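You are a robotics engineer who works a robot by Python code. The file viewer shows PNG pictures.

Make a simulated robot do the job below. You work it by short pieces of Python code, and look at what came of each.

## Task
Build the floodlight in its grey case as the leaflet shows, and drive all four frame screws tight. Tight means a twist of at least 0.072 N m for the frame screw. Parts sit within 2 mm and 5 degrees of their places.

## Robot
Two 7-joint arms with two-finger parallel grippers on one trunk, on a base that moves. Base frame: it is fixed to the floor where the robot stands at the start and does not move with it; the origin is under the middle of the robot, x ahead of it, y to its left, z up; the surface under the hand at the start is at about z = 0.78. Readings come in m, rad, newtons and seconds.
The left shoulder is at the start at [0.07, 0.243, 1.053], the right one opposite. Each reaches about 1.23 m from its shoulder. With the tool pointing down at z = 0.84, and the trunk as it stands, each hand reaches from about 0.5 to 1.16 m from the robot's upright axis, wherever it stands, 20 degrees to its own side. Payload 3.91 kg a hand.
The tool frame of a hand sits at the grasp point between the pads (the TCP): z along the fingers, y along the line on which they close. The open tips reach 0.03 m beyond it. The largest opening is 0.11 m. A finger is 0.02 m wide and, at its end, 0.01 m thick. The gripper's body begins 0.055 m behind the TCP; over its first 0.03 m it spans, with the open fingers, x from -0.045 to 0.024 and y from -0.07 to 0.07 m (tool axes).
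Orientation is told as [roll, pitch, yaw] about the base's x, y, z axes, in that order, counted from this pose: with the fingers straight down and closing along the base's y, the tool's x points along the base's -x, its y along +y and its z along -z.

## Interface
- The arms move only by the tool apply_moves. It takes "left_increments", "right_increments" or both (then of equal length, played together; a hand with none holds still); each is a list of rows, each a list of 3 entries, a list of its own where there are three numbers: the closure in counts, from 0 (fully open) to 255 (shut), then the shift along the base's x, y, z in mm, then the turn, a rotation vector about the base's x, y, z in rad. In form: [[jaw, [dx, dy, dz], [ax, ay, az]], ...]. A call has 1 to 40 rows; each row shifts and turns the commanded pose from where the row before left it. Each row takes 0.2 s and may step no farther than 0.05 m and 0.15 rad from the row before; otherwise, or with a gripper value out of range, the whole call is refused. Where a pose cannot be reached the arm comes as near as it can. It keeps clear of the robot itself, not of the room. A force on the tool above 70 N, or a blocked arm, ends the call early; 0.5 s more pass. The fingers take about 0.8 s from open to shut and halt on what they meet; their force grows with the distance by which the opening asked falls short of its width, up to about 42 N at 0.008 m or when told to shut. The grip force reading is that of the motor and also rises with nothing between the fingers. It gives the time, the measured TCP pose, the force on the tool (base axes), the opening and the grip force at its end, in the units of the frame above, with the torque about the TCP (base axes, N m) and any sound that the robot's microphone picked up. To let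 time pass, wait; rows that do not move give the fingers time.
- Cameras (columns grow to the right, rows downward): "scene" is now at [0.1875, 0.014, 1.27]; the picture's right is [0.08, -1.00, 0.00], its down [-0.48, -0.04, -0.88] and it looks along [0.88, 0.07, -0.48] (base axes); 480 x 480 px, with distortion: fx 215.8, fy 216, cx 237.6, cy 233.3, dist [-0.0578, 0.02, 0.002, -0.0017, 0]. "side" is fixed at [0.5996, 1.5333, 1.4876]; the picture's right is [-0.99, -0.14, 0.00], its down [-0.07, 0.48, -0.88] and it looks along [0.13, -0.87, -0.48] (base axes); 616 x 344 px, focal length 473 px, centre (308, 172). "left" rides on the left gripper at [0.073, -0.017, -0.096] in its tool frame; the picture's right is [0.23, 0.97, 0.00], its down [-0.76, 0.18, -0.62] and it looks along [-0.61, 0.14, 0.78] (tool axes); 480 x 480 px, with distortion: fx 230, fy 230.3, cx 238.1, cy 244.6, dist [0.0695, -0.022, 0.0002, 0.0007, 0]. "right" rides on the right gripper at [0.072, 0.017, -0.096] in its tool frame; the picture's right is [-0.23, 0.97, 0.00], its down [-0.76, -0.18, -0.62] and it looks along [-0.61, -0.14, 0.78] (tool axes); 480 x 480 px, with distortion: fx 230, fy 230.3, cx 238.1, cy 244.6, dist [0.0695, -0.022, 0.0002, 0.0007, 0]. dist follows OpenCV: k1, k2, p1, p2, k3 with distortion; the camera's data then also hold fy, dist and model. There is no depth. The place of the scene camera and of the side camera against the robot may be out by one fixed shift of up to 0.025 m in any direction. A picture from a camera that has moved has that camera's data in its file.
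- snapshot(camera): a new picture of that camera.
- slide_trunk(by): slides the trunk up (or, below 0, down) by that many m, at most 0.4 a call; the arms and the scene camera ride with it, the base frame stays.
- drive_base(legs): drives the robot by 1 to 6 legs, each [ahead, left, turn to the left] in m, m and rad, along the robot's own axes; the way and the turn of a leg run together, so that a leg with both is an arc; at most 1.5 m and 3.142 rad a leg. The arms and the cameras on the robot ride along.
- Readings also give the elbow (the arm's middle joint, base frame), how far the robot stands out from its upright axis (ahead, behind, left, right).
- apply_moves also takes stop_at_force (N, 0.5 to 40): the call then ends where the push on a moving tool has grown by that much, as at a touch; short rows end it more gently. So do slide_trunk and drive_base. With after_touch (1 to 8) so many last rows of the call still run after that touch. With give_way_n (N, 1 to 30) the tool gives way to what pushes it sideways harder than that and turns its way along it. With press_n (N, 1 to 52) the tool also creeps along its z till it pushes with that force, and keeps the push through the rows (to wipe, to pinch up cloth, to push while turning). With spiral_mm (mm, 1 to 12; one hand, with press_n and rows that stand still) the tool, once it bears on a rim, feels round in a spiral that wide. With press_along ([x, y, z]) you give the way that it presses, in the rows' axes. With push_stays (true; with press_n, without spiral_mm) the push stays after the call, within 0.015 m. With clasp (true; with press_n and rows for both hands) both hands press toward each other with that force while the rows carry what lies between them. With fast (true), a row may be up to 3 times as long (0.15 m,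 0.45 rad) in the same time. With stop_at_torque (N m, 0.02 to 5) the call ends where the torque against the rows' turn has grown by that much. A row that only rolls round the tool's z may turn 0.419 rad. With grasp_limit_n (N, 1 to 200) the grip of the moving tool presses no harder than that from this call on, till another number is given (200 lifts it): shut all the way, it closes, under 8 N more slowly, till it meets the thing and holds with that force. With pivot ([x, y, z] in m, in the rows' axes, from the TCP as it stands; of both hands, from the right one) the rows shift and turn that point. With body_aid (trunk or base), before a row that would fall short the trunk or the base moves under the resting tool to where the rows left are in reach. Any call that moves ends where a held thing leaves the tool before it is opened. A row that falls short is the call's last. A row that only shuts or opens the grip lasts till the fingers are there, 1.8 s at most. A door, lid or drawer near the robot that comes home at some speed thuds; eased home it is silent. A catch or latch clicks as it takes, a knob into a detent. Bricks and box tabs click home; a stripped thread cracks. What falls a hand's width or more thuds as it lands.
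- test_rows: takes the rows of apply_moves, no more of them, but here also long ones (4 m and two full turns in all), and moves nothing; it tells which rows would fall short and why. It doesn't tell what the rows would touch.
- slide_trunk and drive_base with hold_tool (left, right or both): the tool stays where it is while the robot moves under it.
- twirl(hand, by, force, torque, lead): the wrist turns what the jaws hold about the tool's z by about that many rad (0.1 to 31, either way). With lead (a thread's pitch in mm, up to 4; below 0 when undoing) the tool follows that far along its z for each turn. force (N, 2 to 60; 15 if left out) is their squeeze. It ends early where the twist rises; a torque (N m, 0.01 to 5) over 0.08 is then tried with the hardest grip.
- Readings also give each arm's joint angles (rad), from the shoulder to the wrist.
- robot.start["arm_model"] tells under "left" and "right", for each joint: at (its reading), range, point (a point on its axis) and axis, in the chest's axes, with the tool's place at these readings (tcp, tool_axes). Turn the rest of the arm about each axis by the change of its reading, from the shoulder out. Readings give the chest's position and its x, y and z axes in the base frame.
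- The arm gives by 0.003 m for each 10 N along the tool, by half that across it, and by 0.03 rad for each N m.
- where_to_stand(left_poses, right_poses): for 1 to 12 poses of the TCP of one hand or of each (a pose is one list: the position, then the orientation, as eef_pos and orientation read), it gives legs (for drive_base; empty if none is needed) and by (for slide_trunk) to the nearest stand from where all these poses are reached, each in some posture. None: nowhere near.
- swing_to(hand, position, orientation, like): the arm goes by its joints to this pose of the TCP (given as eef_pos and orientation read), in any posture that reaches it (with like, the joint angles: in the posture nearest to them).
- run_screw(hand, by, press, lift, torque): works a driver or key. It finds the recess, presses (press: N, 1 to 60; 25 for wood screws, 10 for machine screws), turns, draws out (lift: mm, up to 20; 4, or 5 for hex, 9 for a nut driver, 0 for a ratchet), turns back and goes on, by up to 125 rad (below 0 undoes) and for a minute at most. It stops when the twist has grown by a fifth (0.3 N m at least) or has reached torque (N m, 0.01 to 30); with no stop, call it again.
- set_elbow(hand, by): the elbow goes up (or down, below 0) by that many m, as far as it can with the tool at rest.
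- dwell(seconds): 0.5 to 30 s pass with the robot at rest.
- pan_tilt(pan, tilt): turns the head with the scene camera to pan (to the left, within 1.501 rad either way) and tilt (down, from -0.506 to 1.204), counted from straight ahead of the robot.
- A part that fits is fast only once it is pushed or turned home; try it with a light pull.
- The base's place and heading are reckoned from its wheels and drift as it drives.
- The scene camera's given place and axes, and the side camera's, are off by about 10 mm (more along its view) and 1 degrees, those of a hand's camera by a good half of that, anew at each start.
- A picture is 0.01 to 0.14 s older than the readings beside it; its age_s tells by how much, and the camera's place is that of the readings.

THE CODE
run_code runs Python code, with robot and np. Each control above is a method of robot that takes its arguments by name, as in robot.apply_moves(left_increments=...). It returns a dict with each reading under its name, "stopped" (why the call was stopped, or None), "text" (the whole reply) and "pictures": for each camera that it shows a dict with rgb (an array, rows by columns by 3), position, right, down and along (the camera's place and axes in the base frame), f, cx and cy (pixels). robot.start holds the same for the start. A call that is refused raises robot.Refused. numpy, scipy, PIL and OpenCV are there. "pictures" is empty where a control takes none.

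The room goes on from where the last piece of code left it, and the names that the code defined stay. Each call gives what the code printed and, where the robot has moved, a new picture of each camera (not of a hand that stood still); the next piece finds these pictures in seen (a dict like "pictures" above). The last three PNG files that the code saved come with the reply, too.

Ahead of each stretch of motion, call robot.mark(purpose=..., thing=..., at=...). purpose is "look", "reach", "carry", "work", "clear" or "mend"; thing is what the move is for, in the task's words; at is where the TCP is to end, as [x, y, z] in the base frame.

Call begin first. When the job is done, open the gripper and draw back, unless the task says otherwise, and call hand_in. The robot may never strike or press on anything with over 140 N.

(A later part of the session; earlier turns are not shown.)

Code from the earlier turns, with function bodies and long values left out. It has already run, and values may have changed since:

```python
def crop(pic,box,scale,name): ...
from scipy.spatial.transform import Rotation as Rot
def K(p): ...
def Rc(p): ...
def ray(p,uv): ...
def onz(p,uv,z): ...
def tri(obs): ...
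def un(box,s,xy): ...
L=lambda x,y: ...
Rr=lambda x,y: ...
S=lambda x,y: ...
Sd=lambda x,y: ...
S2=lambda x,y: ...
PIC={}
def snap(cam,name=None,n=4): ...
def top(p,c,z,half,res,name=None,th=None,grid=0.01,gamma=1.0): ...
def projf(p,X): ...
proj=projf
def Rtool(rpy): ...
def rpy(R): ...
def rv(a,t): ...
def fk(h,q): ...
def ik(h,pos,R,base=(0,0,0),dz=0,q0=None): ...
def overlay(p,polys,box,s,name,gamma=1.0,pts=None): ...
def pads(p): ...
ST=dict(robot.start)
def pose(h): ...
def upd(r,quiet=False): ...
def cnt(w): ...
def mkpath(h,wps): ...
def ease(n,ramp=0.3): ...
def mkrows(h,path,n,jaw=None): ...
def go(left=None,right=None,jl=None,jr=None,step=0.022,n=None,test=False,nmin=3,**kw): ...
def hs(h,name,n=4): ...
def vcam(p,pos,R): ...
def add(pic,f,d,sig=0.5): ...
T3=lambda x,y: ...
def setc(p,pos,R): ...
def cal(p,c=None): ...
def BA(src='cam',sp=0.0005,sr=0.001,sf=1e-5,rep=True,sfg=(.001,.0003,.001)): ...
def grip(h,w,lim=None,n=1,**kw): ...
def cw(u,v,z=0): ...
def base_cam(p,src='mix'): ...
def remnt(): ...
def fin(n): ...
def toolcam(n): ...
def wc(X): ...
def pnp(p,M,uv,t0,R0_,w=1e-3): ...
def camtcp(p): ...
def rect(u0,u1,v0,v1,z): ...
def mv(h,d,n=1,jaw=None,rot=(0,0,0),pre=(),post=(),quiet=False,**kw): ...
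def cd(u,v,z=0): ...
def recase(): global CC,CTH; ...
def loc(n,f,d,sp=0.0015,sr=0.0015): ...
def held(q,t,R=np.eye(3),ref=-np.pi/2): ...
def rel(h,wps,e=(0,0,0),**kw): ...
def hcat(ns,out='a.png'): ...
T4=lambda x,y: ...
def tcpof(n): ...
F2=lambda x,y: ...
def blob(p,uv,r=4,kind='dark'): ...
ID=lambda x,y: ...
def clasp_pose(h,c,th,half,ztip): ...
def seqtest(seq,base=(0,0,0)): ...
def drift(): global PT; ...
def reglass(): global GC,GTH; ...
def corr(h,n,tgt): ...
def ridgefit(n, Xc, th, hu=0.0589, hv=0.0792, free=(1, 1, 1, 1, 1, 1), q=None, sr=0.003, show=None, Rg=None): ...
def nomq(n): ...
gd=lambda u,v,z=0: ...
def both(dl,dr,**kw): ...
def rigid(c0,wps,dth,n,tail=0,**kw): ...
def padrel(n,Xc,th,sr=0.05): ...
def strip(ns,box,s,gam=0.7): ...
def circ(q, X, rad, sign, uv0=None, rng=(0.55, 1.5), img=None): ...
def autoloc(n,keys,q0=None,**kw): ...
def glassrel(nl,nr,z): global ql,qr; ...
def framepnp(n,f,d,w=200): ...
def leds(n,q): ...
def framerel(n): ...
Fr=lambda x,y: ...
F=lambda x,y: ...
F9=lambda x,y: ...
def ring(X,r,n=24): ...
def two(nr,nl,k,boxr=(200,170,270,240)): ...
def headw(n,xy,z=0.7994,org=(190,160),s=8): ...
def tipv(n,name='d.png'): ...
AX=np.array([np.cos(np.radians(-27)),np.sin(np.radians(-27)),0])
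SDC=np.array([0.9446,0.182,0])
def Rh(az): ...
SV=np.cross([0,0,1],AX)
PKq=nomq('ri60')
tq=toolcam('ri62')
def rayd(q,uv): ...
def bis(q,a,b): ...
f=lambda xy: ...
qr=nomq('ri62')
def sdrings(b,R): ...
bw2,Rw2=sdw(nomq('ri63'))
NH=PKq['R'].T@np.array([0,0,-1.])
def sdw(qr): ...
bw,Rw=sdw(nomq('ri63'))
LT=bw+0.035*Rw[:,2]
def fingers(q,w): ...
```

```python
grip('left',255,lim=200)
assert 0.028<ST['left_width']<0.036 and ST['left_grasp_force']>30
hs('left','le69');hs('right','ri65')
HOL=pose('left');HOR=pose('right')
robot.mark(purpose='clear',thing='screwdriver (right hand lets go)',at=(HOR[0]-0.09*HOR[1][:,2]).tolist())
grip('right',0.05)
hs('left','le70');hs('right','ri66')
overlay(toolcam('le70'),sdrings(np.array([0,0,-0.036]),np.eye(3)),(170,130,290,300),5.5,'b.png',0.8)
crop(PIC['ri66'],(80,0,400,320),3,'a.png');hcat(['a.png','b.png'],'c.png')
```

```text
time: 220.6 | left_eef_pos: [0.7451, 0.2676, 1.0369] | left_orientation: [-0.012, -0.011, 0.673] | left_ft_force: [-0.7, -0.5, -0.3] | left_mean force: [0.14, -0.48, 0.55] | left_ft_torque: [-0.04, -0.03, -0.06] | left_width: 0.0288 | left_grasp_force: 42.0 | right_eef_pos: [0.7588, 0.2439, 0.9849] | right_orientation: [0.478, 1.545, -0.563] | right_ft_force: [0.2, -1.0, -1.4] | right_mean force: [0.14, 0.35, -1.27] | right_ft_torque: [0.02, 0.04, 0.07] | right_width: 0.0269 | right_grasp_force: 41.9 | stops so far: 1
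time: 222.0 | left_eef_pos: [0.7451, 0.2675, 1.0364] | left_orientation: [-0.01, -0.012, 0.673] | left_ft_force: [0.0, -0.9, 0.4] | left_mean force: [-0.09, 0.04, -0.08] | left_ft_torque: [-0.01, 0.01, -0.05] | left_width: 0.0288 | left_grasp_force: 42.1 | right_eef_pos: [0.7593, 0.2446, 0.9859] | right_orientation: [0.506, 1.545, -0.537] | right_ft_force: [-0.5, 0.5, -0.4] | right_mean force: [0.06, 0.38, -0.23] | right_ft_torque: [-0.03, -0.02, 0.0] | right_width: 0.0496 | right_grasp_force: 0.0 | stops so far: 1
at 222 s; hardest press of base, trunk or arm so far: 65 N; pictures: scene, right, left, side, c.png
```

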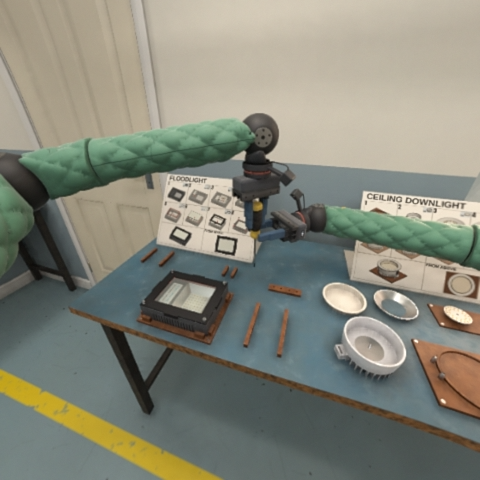

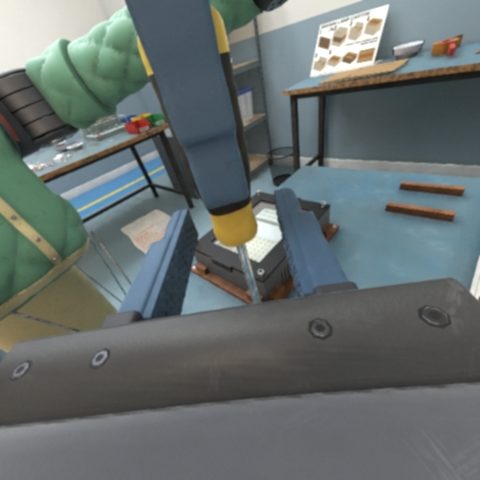

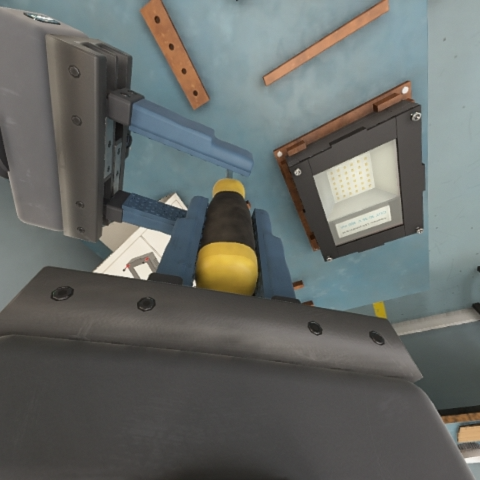

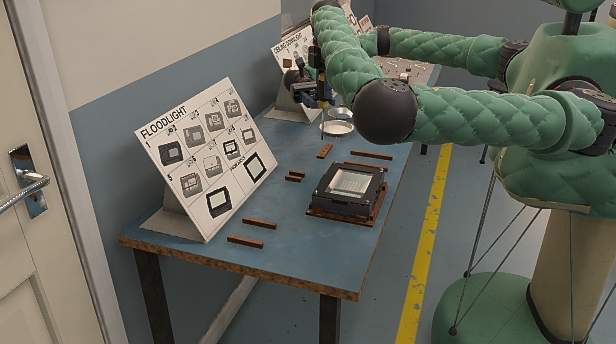

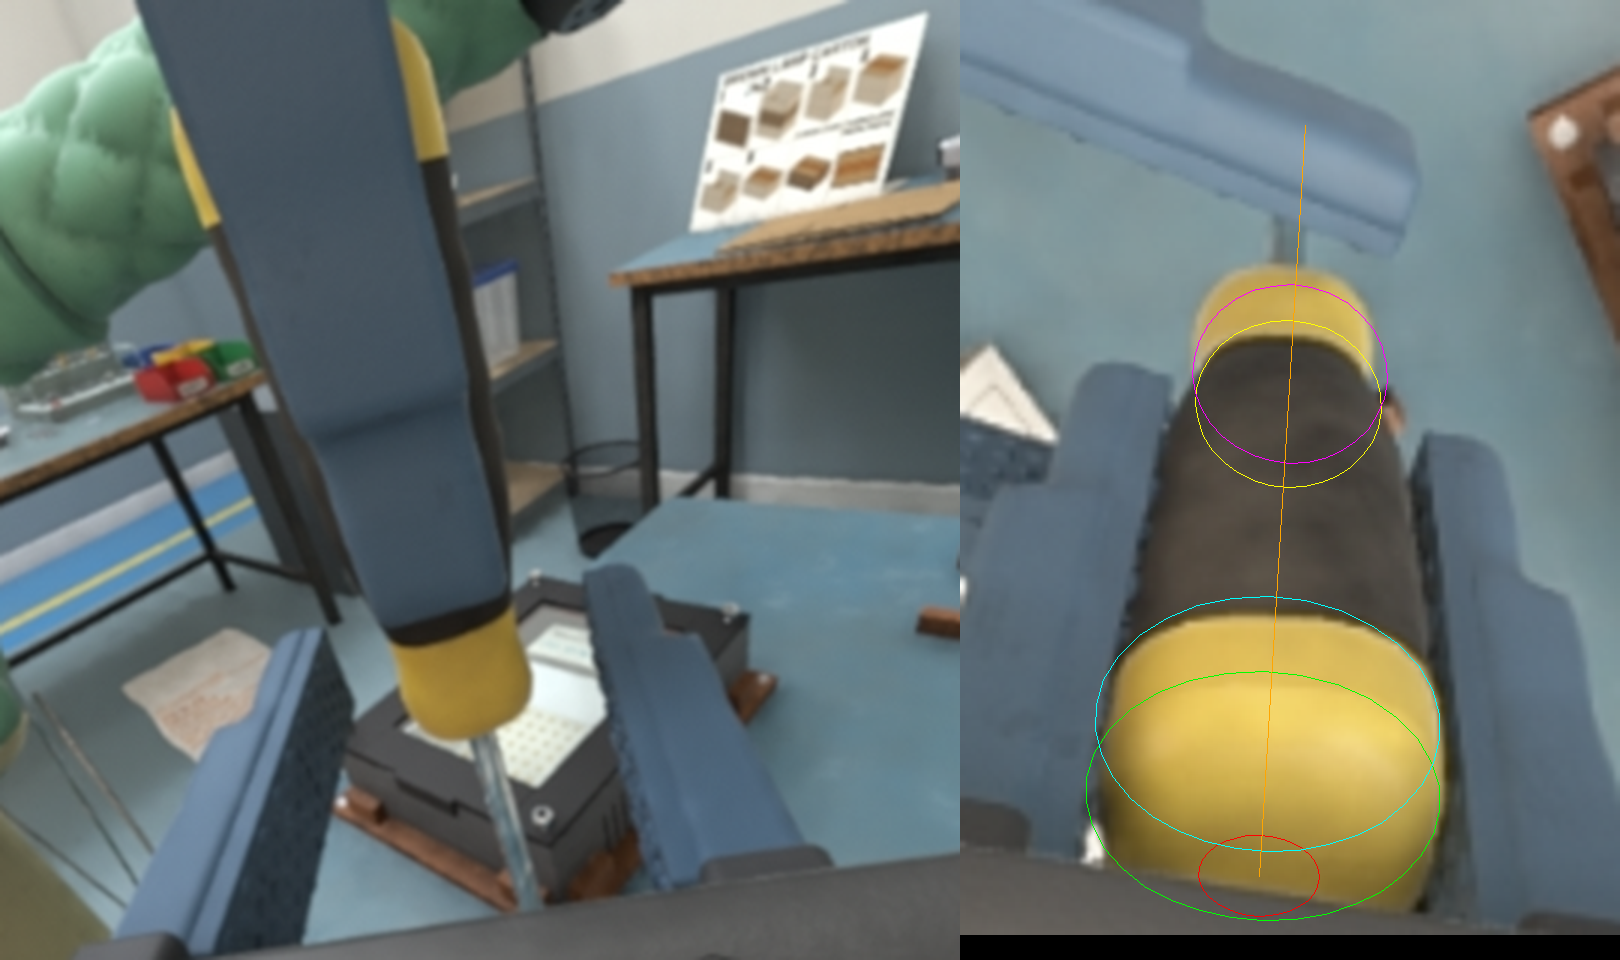

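```python
LYAW=0.673;TIP=np.array([0,-0.0012,0.164]);eL=[0,0,LYAW]
SH={4:np.array([0.7017,0.3455,0.844]),2:np.array([0.6034,0.5415,0.844]),1:np.array([0.5707,0.3706,0.844]),3:np.array([0.7346,0.5168,0.844])}
tg=SH[4]+[0,0,0.009]-Rtool(eL)@TIP
robot.mark(purpose='carry',thing='screwdriver to frame screw 1',at=tg.tolist())
p0,_=pose('left')
go(left=[(p0+0.035*HOR[1][:,2]*[1,1,0],eL),(tg,eL)],n=7)
hs('left','le71');hs('right','ri67')
def views(nl,nr,k):
    q=nomq(nl);t=q['tcp']+q['R']@TIP;uv=proj(q,t)[0];box=(int(uv[0]-25),int(uv[1]-25),int(uv[0]+25),int(uv[1]+25))
    overlay(q,[],box,18,'a.png',0.8,pts=[t,SH[k]]);print('box L',box)
    q=nomq(nr);uv=proj(q,SH[k])[0];box=(int(uv[0]-25),int(uv[1]-32),int(uv[0]+25),int(uv[1]+18));print('box R',box)
    overlay(q,[],box,18,'b.png',0.8,pts=[t,SH[k]]);hcat(['a.png','b.png'],'c.png')
views('le71','ri67',4)
```

```text
time: 224.2 | left_eef_pos: [0.6999, 0.3474, 1.018] | left_orientation: [-0.003, -0.002, 0.67] | left_ft_force: [-0.1, 0.4, 0.5] | left_ft_torque: [0.01, 0.0, 0.0] | left_width: 0.0288 | left_grasp_force: 42.1 | right_eef_pos: [0.7591, 0.2464, 0.986] | right_orientation: [0.476, 1.547, -0.565] | right_ft_force: [0.2, -0.4, 1.0] | right_ft_torque: [0.03, -0.01, 0.01] | right_width: 0.0496 | right_grasp_force: 0.1 | stops so far: 1
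box L (206, 126, 256, 176)
box R (234, 238, 284, 288)
at 224 s; hardest press of base, trunk or arm so far: 65 N; pictures: scene, left, side, c.png
```

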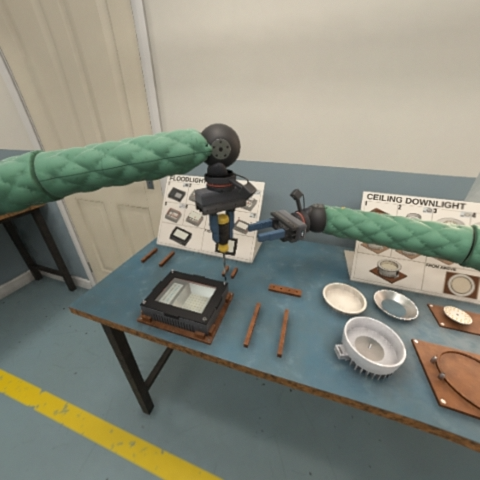

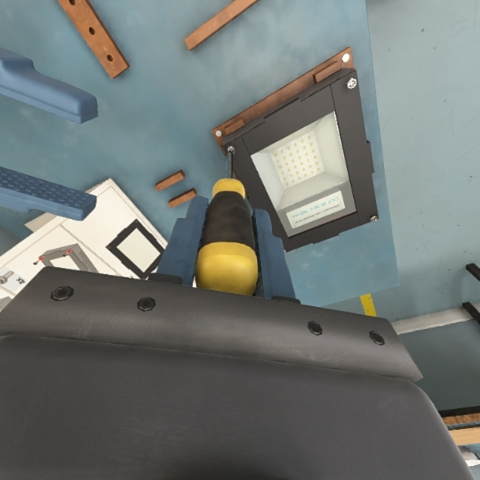

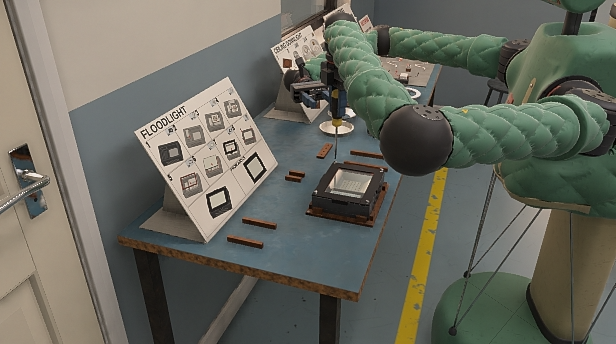

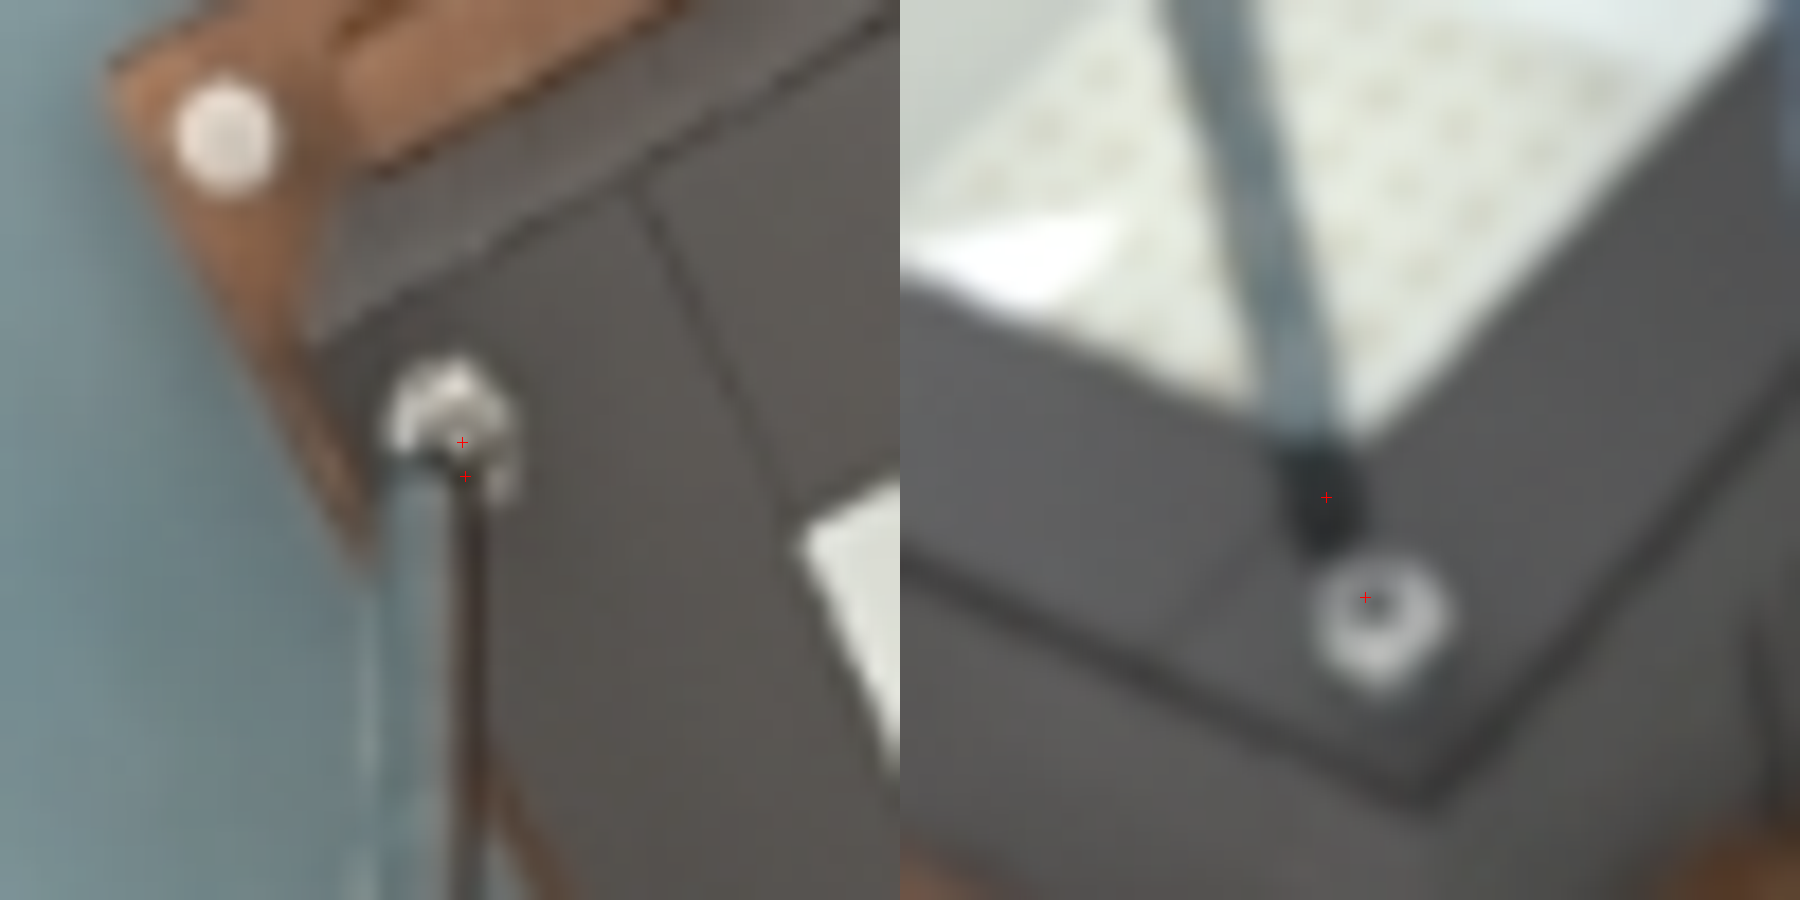

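```python
def tri2(qs,uvs):
    A=np.zeros((3,3));b=np.zeros(3)
    for q,uv in zip(qs,uvs):
        d=ray(q,uv);M=np.eye(3)-np.outer(d,d);A+=M;b+=M@q['position']
    X=np.linalg.solve(A,b);return X,[(proj(q,X)[0]-uv).round(2) for q,uv in zip(qs,uvs)]
qa,qb=nomq('le71'),nomq('ri67')
Hd,r1=tri2([qa,qb],[un((206,126),18,(455,437)),un((234,238),18,(482,608))])
Tp,r2=tri2([qa,qb],[un((206,126),18,(441,476)),un((234,238),18,(432,556))])
print(Hd,r1,Tp,r2,(Hd-Tp)*1e3,qa['R'].T@(Tp-qa['tcp'])*1e3,qa['R'].T@(Hd-qa['tcp'])*1e3)
overlay(qb,[np.array([qa['tcp']+qa['R']@[0,0,z] for z in(-0.036,0.164)])]+fingers(qa,0.03),(130,0,330,300),3.2,'a.png',0.8)
crop(PIC['le71'],(190,130,270,230),9.6,'b.png');hcat(['a.png','b.png'],'c.png')
```

```text
[0.7024 0.3455 0.8427] [array([0.01, 0.39]), array([-0.26,  0.19])] [0.702  0.3439 0.8508] [array([-0.03, -1.  ]), array([ 0.66, -0.5 ])] [ 0.4105  1.6105 -8.0647] [ -0.2737  -2.8363 167.4149] [ -1.5827  -1.8009 175.4781]
at 224 s; hardest press of base, trunk or arm so far: 65 N; pictures: c.png
```

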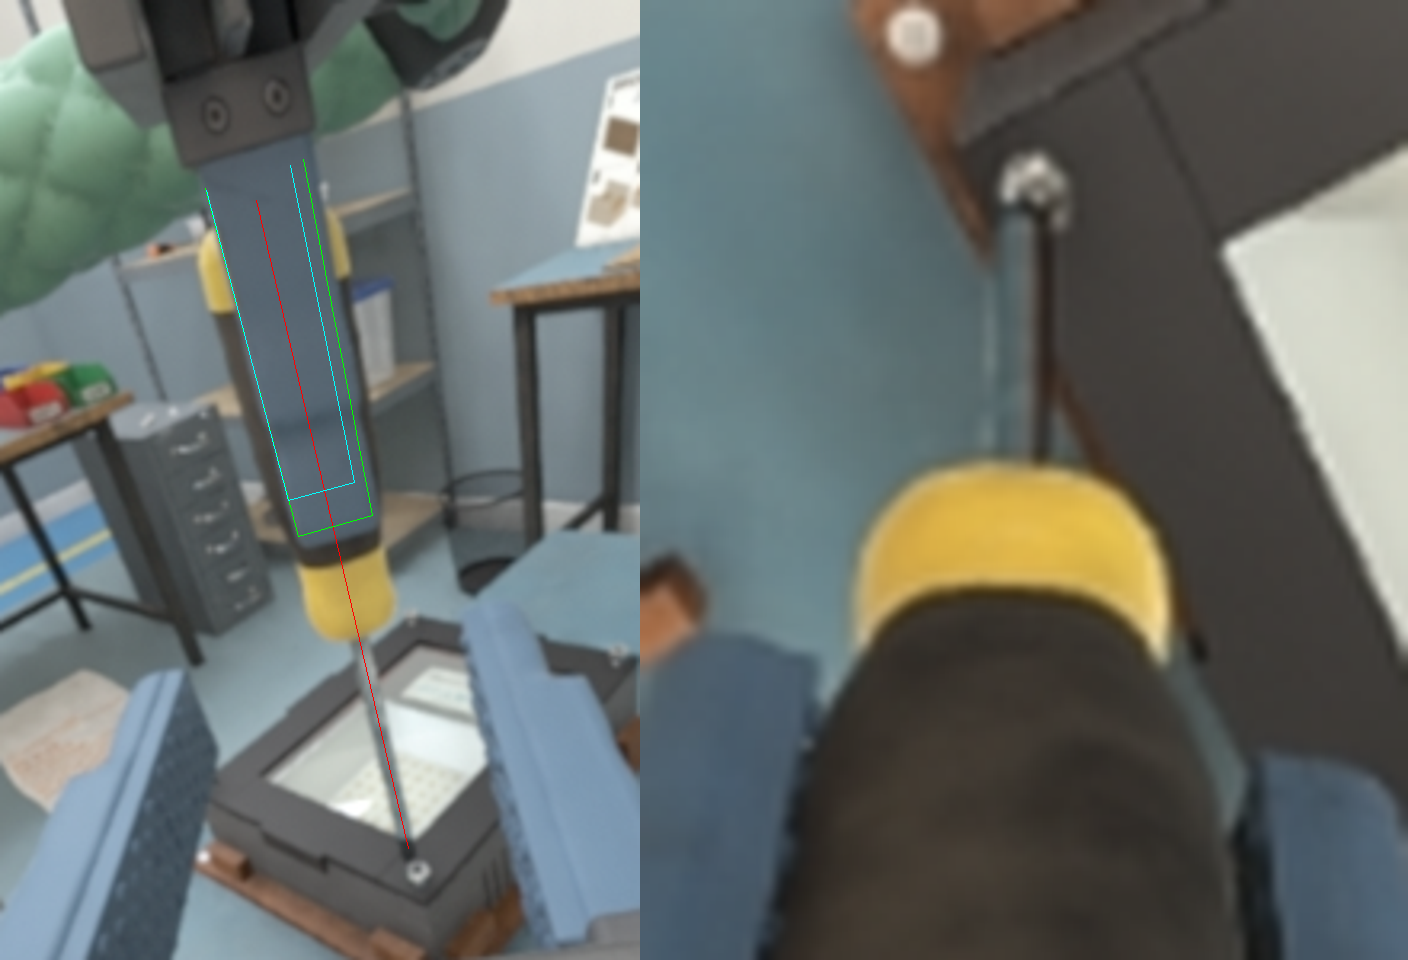

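```python
TIP=np.array([-0.0006,-0.0028,0.1674])
mv('left',[-0.5,1.8,-1.5],2)
hs('left','le72');hs('right','ri68');SH[4]=Hd.copy();views('le72','ri68',4)
q=nomq('le72');print((Hd-q['tcp']-q['R']@TIP)*1e3)
```

```text
time: 225.1 | left_eef_pos: [0.6994, 0.348, 1.0159] | left_orientation: [-0.003, -0.002, 0.67] | left_ft_force: [-0.5, 0.3, 0.1] | left_ft_torque: [0.04, -0.01, -0.04] | left_width: 0.0288 | left_grasp_force: 41.8 | right_eef_pos: [0.7591, 0.2463, 0.986] | right_orientation: [0.475, 1.545, -0.564] | right_ft_force: [0.1, -0.1, -0.3] | right_ft_torque: [0.0, -0.02, 0.01] | right_width: 0.0496 | right_grasp_force: 0.0 | stops so far: 1
box L (204, 126, 254, 176)
box R (235, 239, 285, 289)
[-0.0494 -0.1635 -6.3571]
at 225 s; hardest press of base, trunk or arm so far: 65 N; pictures: scene, side, c.png
```

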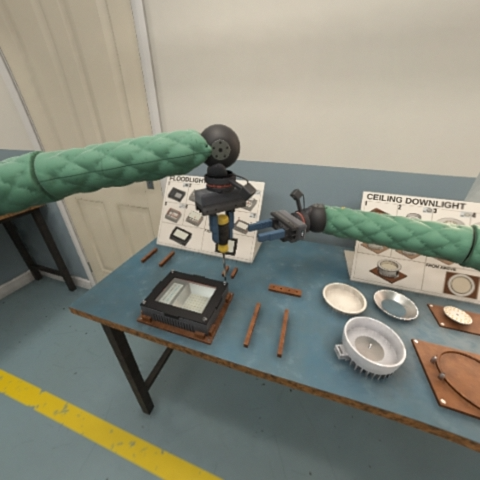

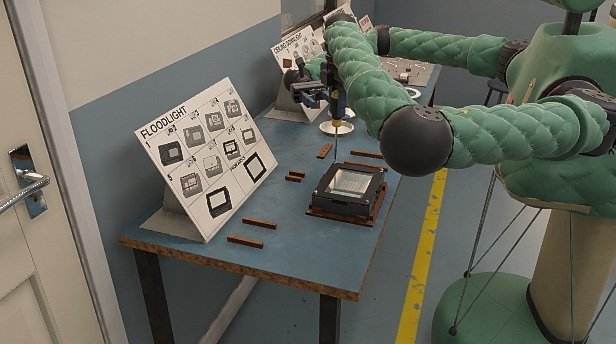

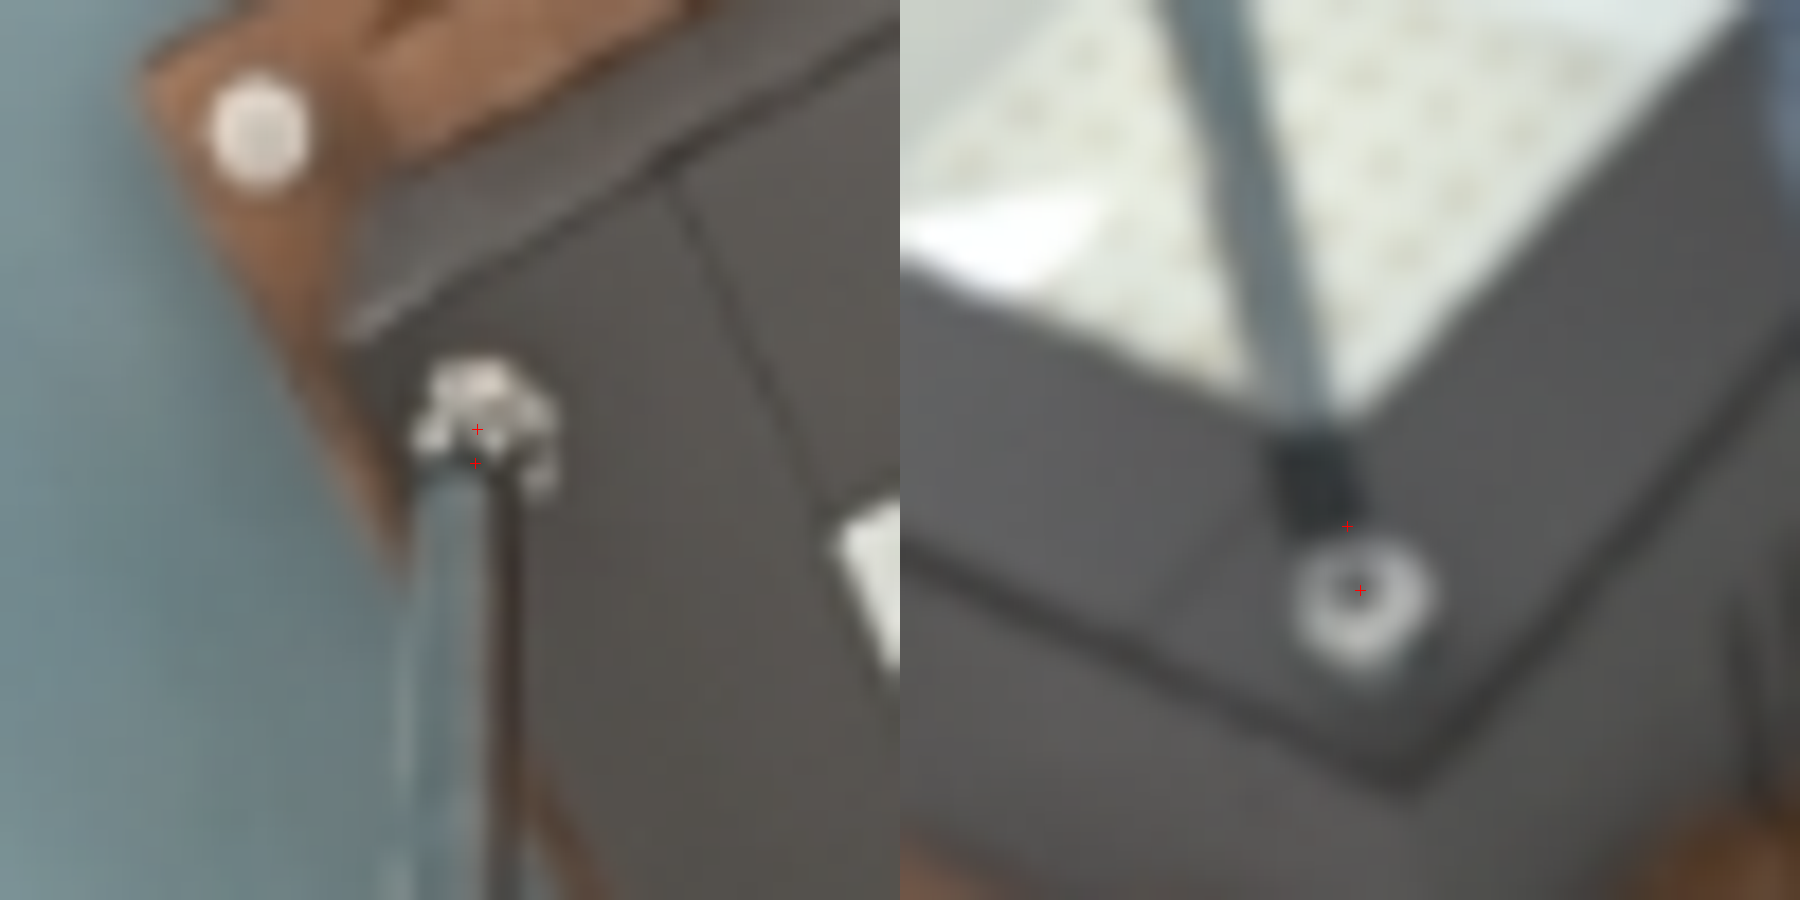

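```python
p0,_=pose('left')
robot.mark(purpose='work',thing='frame screw 1',at=(p0-[0,0,0.014]).tolist())
r=robot.run_screw(hand='left',by=70,press=10,lift=4,torque=0.12);upd(r,True);print(r['text'])
hs('left','le73');hs('right','ri69');views('le73','ri69',4)
```

```text
time: 282.6
left_eef_pos: [0.7013, 0.3455, 1.0117]
left_orientation: [0.012, -0.003, 2.8]
left_ft_force: [-0.6, -0.4, -0.9]
left_ft_torque: [0.02, 0.0, 0.01]
left_width: 0.0287
left_grasp_force: 42.1
left_joint angles: [1.602, 0.689, -1.279, 2.042, 1.737, -1.826, -2.159]
left_elbow: [0.5361, 0.806, 1.0714]
right_eef_pos: [0.7588, 0.2461, 0.9858]
right_orientation: [0.482, 1.547, -0.56]
right_ft_force: [0.5, 0.1, 0.7]
right_ft_torque: [-0.01, 0.0, 0.01]
right_width: 0.0496
right_grasp_force: 0.0
right_joint angles: [1.538, 0.756, -1.62, 1.785, -0.03, 1.014, -1.651]
right_elbow: [0.578, -0.3399, 1.0336]
trunk travel left (down, up): [-0.493, 0.447]
robot x, y, heading: [0.0621, 0.2176, 0.053]
stands out: [0.845, 0.27, 0.647, 0.67]
chest position: [0.0711, 0.2184, 1.0473]
chest axes: [[0.9985, 0.0545, -0.0102], [-0.0545, 0.9985, 0.0003], [0.0102, 0.0002, 0.9999]]
head pan, tilt: [0.075, 0.489]
hardest press of base, trunk or arm so far: 65 N
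stops so far: 1
turned: 14.277
box L (204, 126, 254, 176)
box R (235, 239, 285, 289)
at 283 s; hardest press of base, trunk or arm so far: 65 N; pictures: scene, left, side, c.png
```

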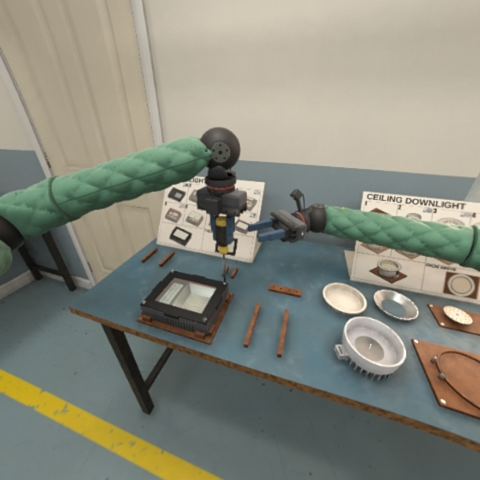

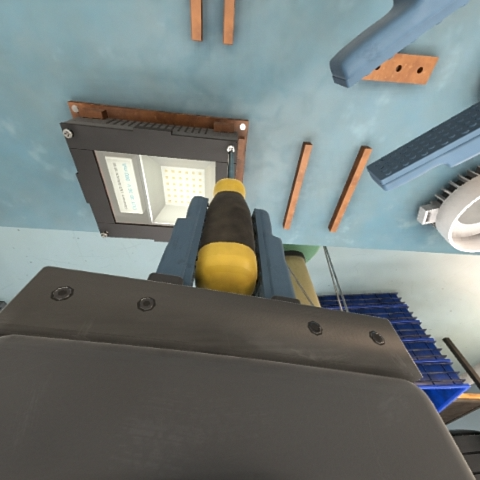

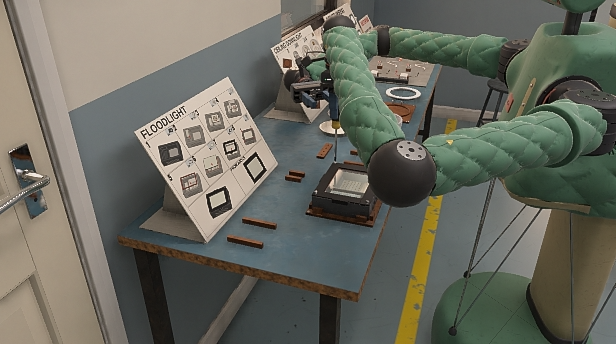

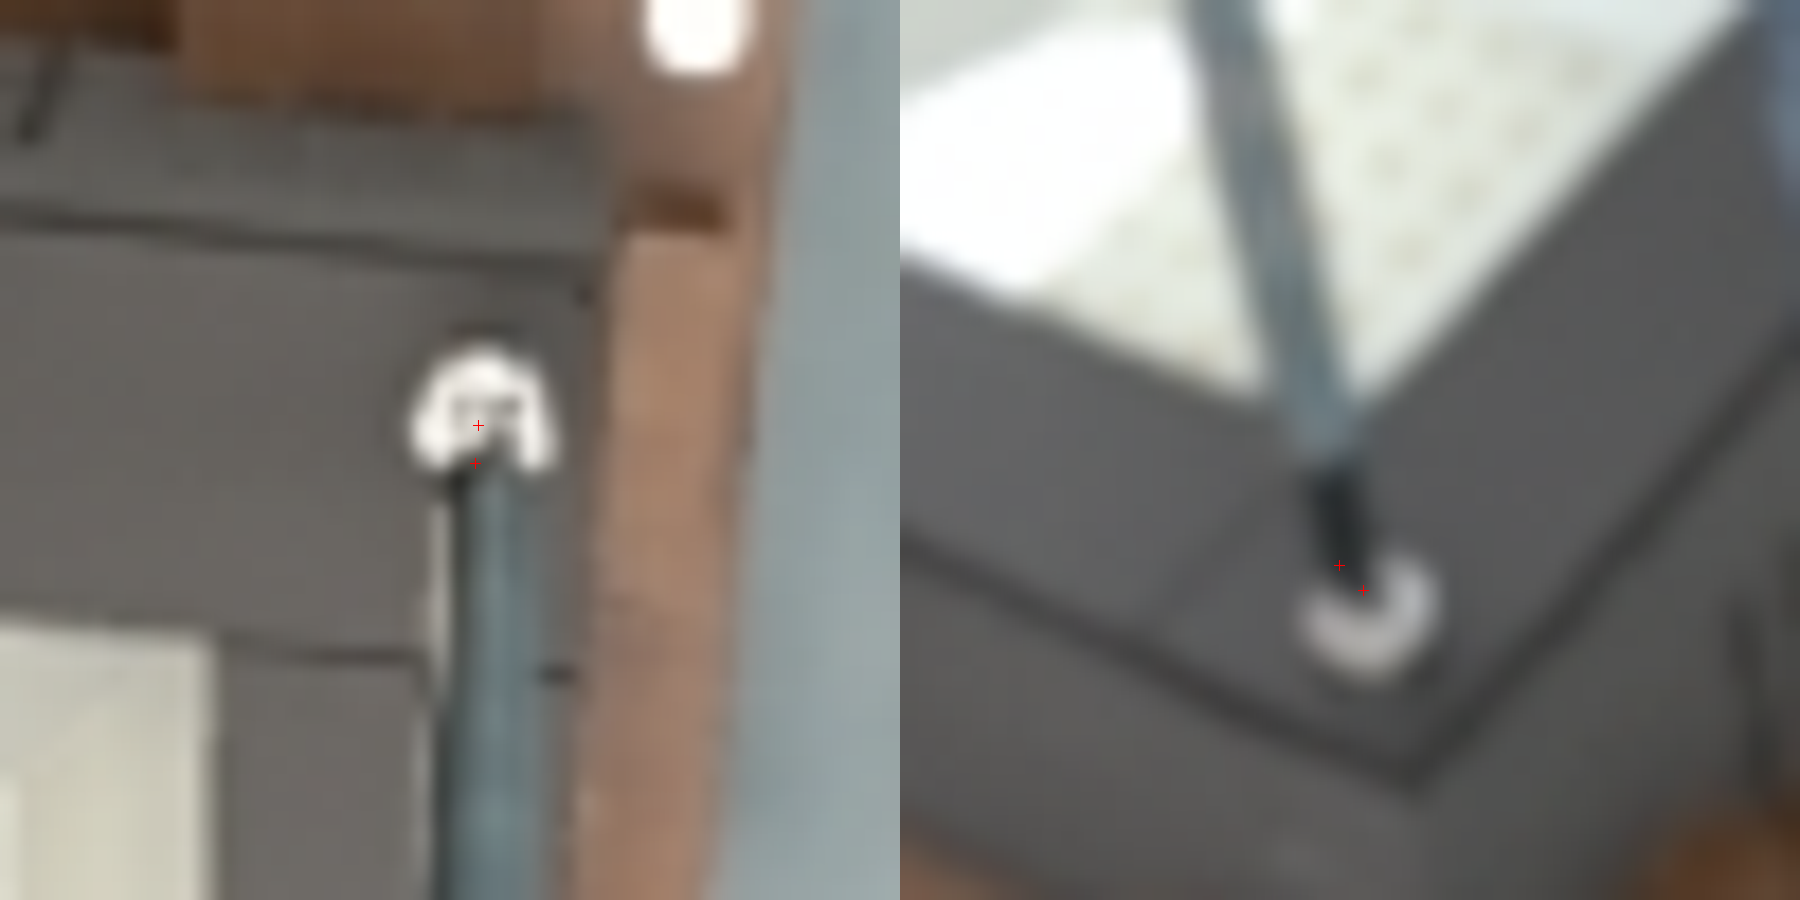

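```python
def rs(by=70,torque=0.12,press=10,lift=4):
    t0=ST['time'];r=robot.run_screw(hand='left',by=by,press=press,lift=lift,torque=torque);upd(r,True)
    print('\n'.join(l for l in r['text'].split('\n') if not l.startswith(('right','trunk','robot x','stands','chest a','head'))));return r
r=rs()
hs('left','le74');hs('right','ri70');views('le74','ri70',4)
```

```text
time: 326.0
left_eef_pos: [0.7026, 0.3476, 1.0045]
left_orientation: [0.0, -0.014, -1.079]
left_ft_force: [-0.7, -0.2, 1.0]
left_ft_torque: [-0.08, 0.03, 0.04]
left_width: 0.0287
left_grasp_force: 41.8
left_joint angles: [1.71, 0.717, -1.424, 2.051, 1.765, -1.717, 0.22]
left_elbow: [0.5231, 0.8135, 1.1143]
chest position: [0.0694, 0.2181, 1.0478]
hardest press of base, trunk or arm so far: 65 N
stops so far: 1
turned: 13.265
stopped: the twist has grown
box L (204, 126, 254, 176)
box R (234, 238, 284, 288)
at 326 s; hardest press of base, trunk or arm so far: 65 N; pictures: scene, left, side, c.png
```

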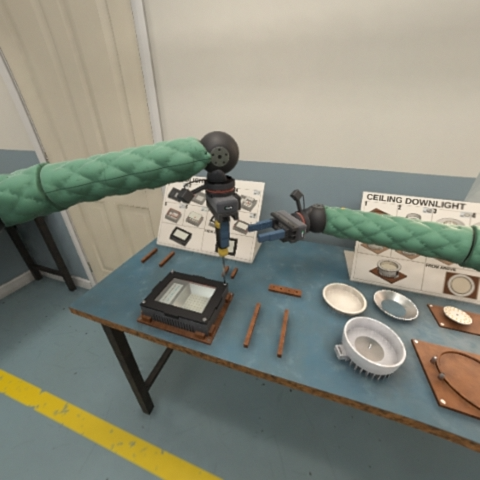

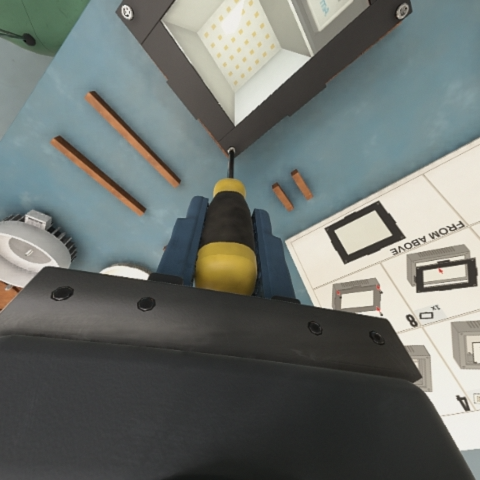

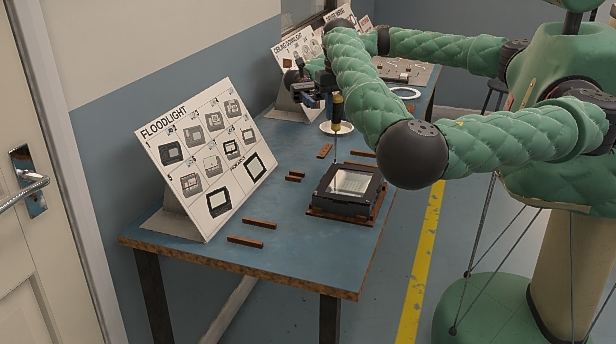

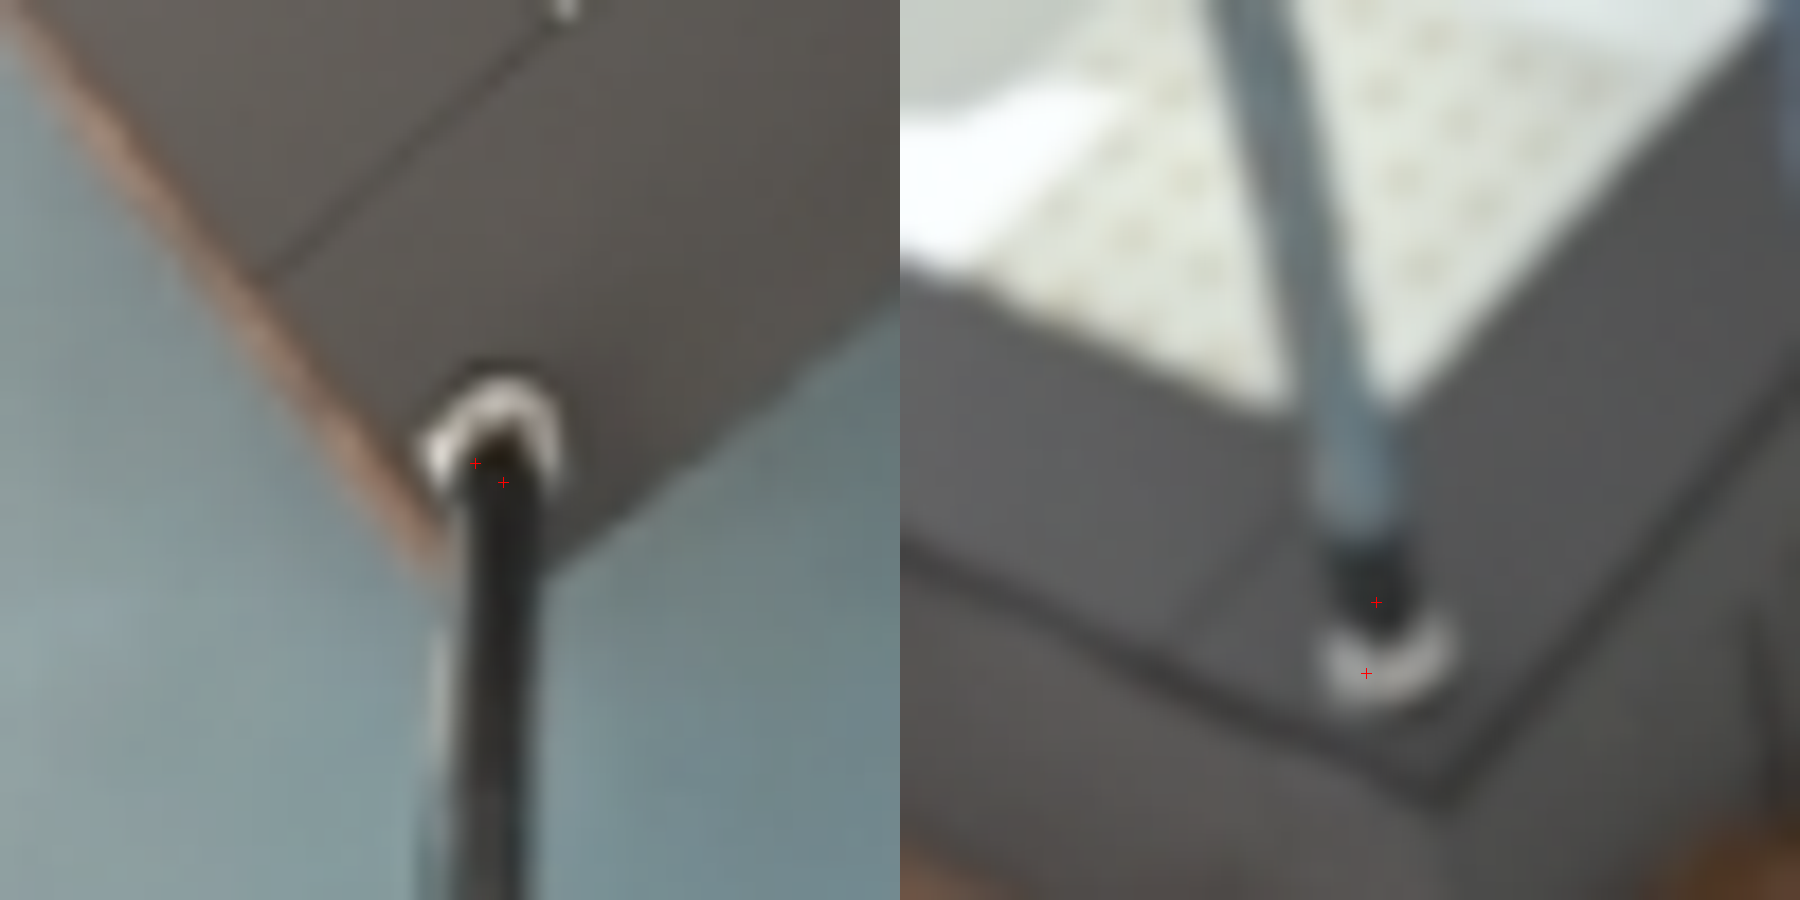

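```python
TIP=np.array([-0.0003,-0.0015,0.1674])
def chk(n=25,step=0.01,tq=0.1):
    p0,R0=pose('left');ax=R0[:,2]
    rows=[[255,[0,0,0],[0,0,0]]]*3+[[255,[0,0,0],(ax*step).tolist()]]*n
    r=robot.apply_moves(left_increments=rows,press_n=10,stop_at_torque=tq,pivot=(R0@TIP).tolist());upd(r,True)
    print('\n'.join(l for l in r['text'].split('\n') if not l.startswith(('right','trunk','robot x','stands','chest a','head'))))
    p1,R1=pose('left');print('turned',Rot.from_matrix(R1@R0.T).as_rotvec()@ax)
chk()
```

```text
time: 328.8
left_eef_pos: [0.7013, 0.349, 1.0055]
left_orientation: [-0.002, -0.021, -1.14]
left_ft_force: [-0.3, -0.3, 0.8]
left_ft_torque: [-0.12, 0.02, 0.04]
left_width: 0.0287
left_grasp_force: 42.1
left_joint angles: [1.703, 0.721, -1.415, 2.053, 1.761, -1.716, 0.162]
left_elbow: [0.5229, 0.8171, 1.1121]
left joints allow a turn about the tool's z of: [3.142, -2.793]
chest position: [0.0694, 0.2181, 1.0478]
hardest press of base, trunk or arm so far: 65 N
stops so far: 1
stopped in row 10 (left hand): the torque grew by the amount asked; the commanded pose is now the measured one
turned 0.060997772454390475
at 329 s; hardest press of base, trunk or arm so far: 65 N; pictures: scene, left, side
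```

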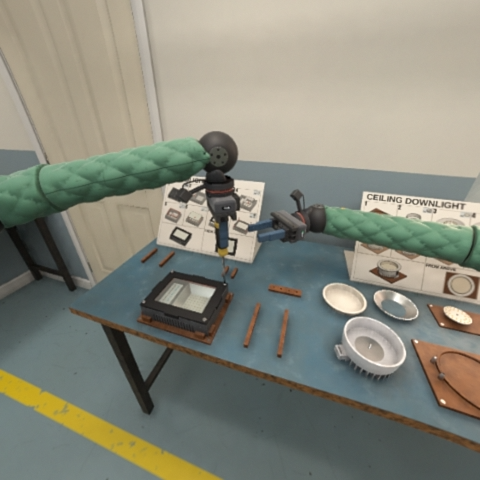

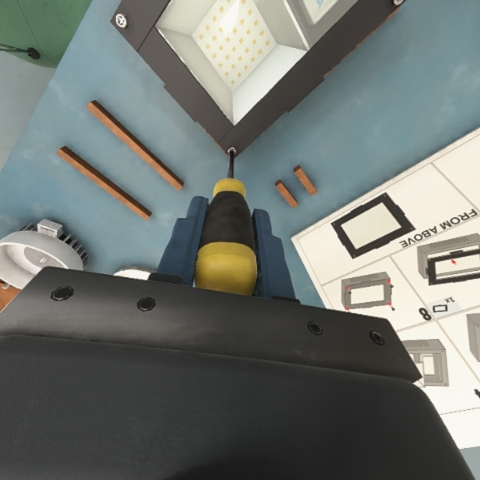

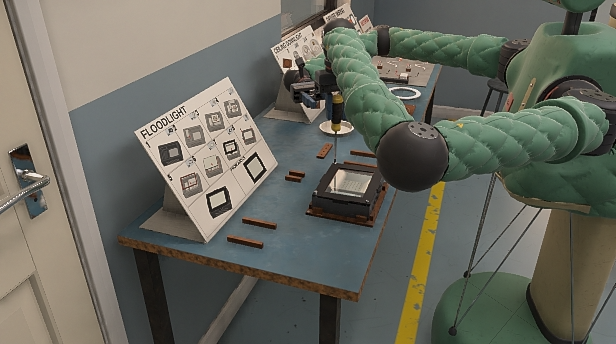

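```python
for k in (1,2,3): SH[k][2]=0.8427
def toscrew(k,yaw,name,off=(0,0,0),gap=0.007):
    p0,R0=pose('left');y0=rpy(R0)[2];e1=[0,0,yaw]
    q7=ST['left_joint angles'][6]
    if q7<0 and y0>1.5: y0-=2*np.pi
    tg=SH[k]+[0,0,gap]-Rtool(e1)@TIP+off
    robot.mark(purpose='carry',thing='screwdriver to '+name,at=tg.tolist())
    a=np.array([p0[0],p0[1],1.022]);b=tg+[0,0,0.008]
    W=[(a,R0)]+[(a+(b-a)*s+[0,0,0.008],[0,0,y0+(yaw-y0)*s]) for s in(0.25,0.5,0.75)]+[(b,e1),(tg,e1)]
    go(left=W,test=True);go(left=W);print(tg);return tg
tg=toscrew(2,1.1,'frame screw 2')
hs('left','le75');hs('right','ri71');views('le75','ri71',2)
crop(PIC['ri71'],(234,238,284,288),16,'a.png');crop(PIC['ri66'],(234,238,284,288),16,'b.png');hcat(['a.png','b.png'],'d.png')
```

```text
27 [(np.float64(14.7), np.float64(0.124))] every row is in reach
time: 335.1 | left_eef_pos: [0.6026, 0.5414, 1.0148] | left_orientation: [0.008, 0.008, 1.098] | left_ft_force: [-0.2, -0.2, -0.5] | left_ft_torque: [0.04, -0.05, -0.04] | left_width: 0.0287 | left_grasp_force: 42.1 | right_eef_pos: [0.7585, 0.2478, 0.9861] | right_orientation: [0.438, 1.544, -0.607] | right_ft_force: [-0.4, 0.1, -0.2] | right_ft_torque: [-0.02, 0.01, 0.03] | right_width: 0.0496 | right_grasp_force: 0.1 | stops so far: 1
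[0.6019 0.5419 1.0171]
box L (206, 126, 256, 176)
box R (232, 158, 282, 208)
at 335 s; hardest press of base, trunk or arm so far: 65 N; pictures: scene, left, side, c.png, d.png
```

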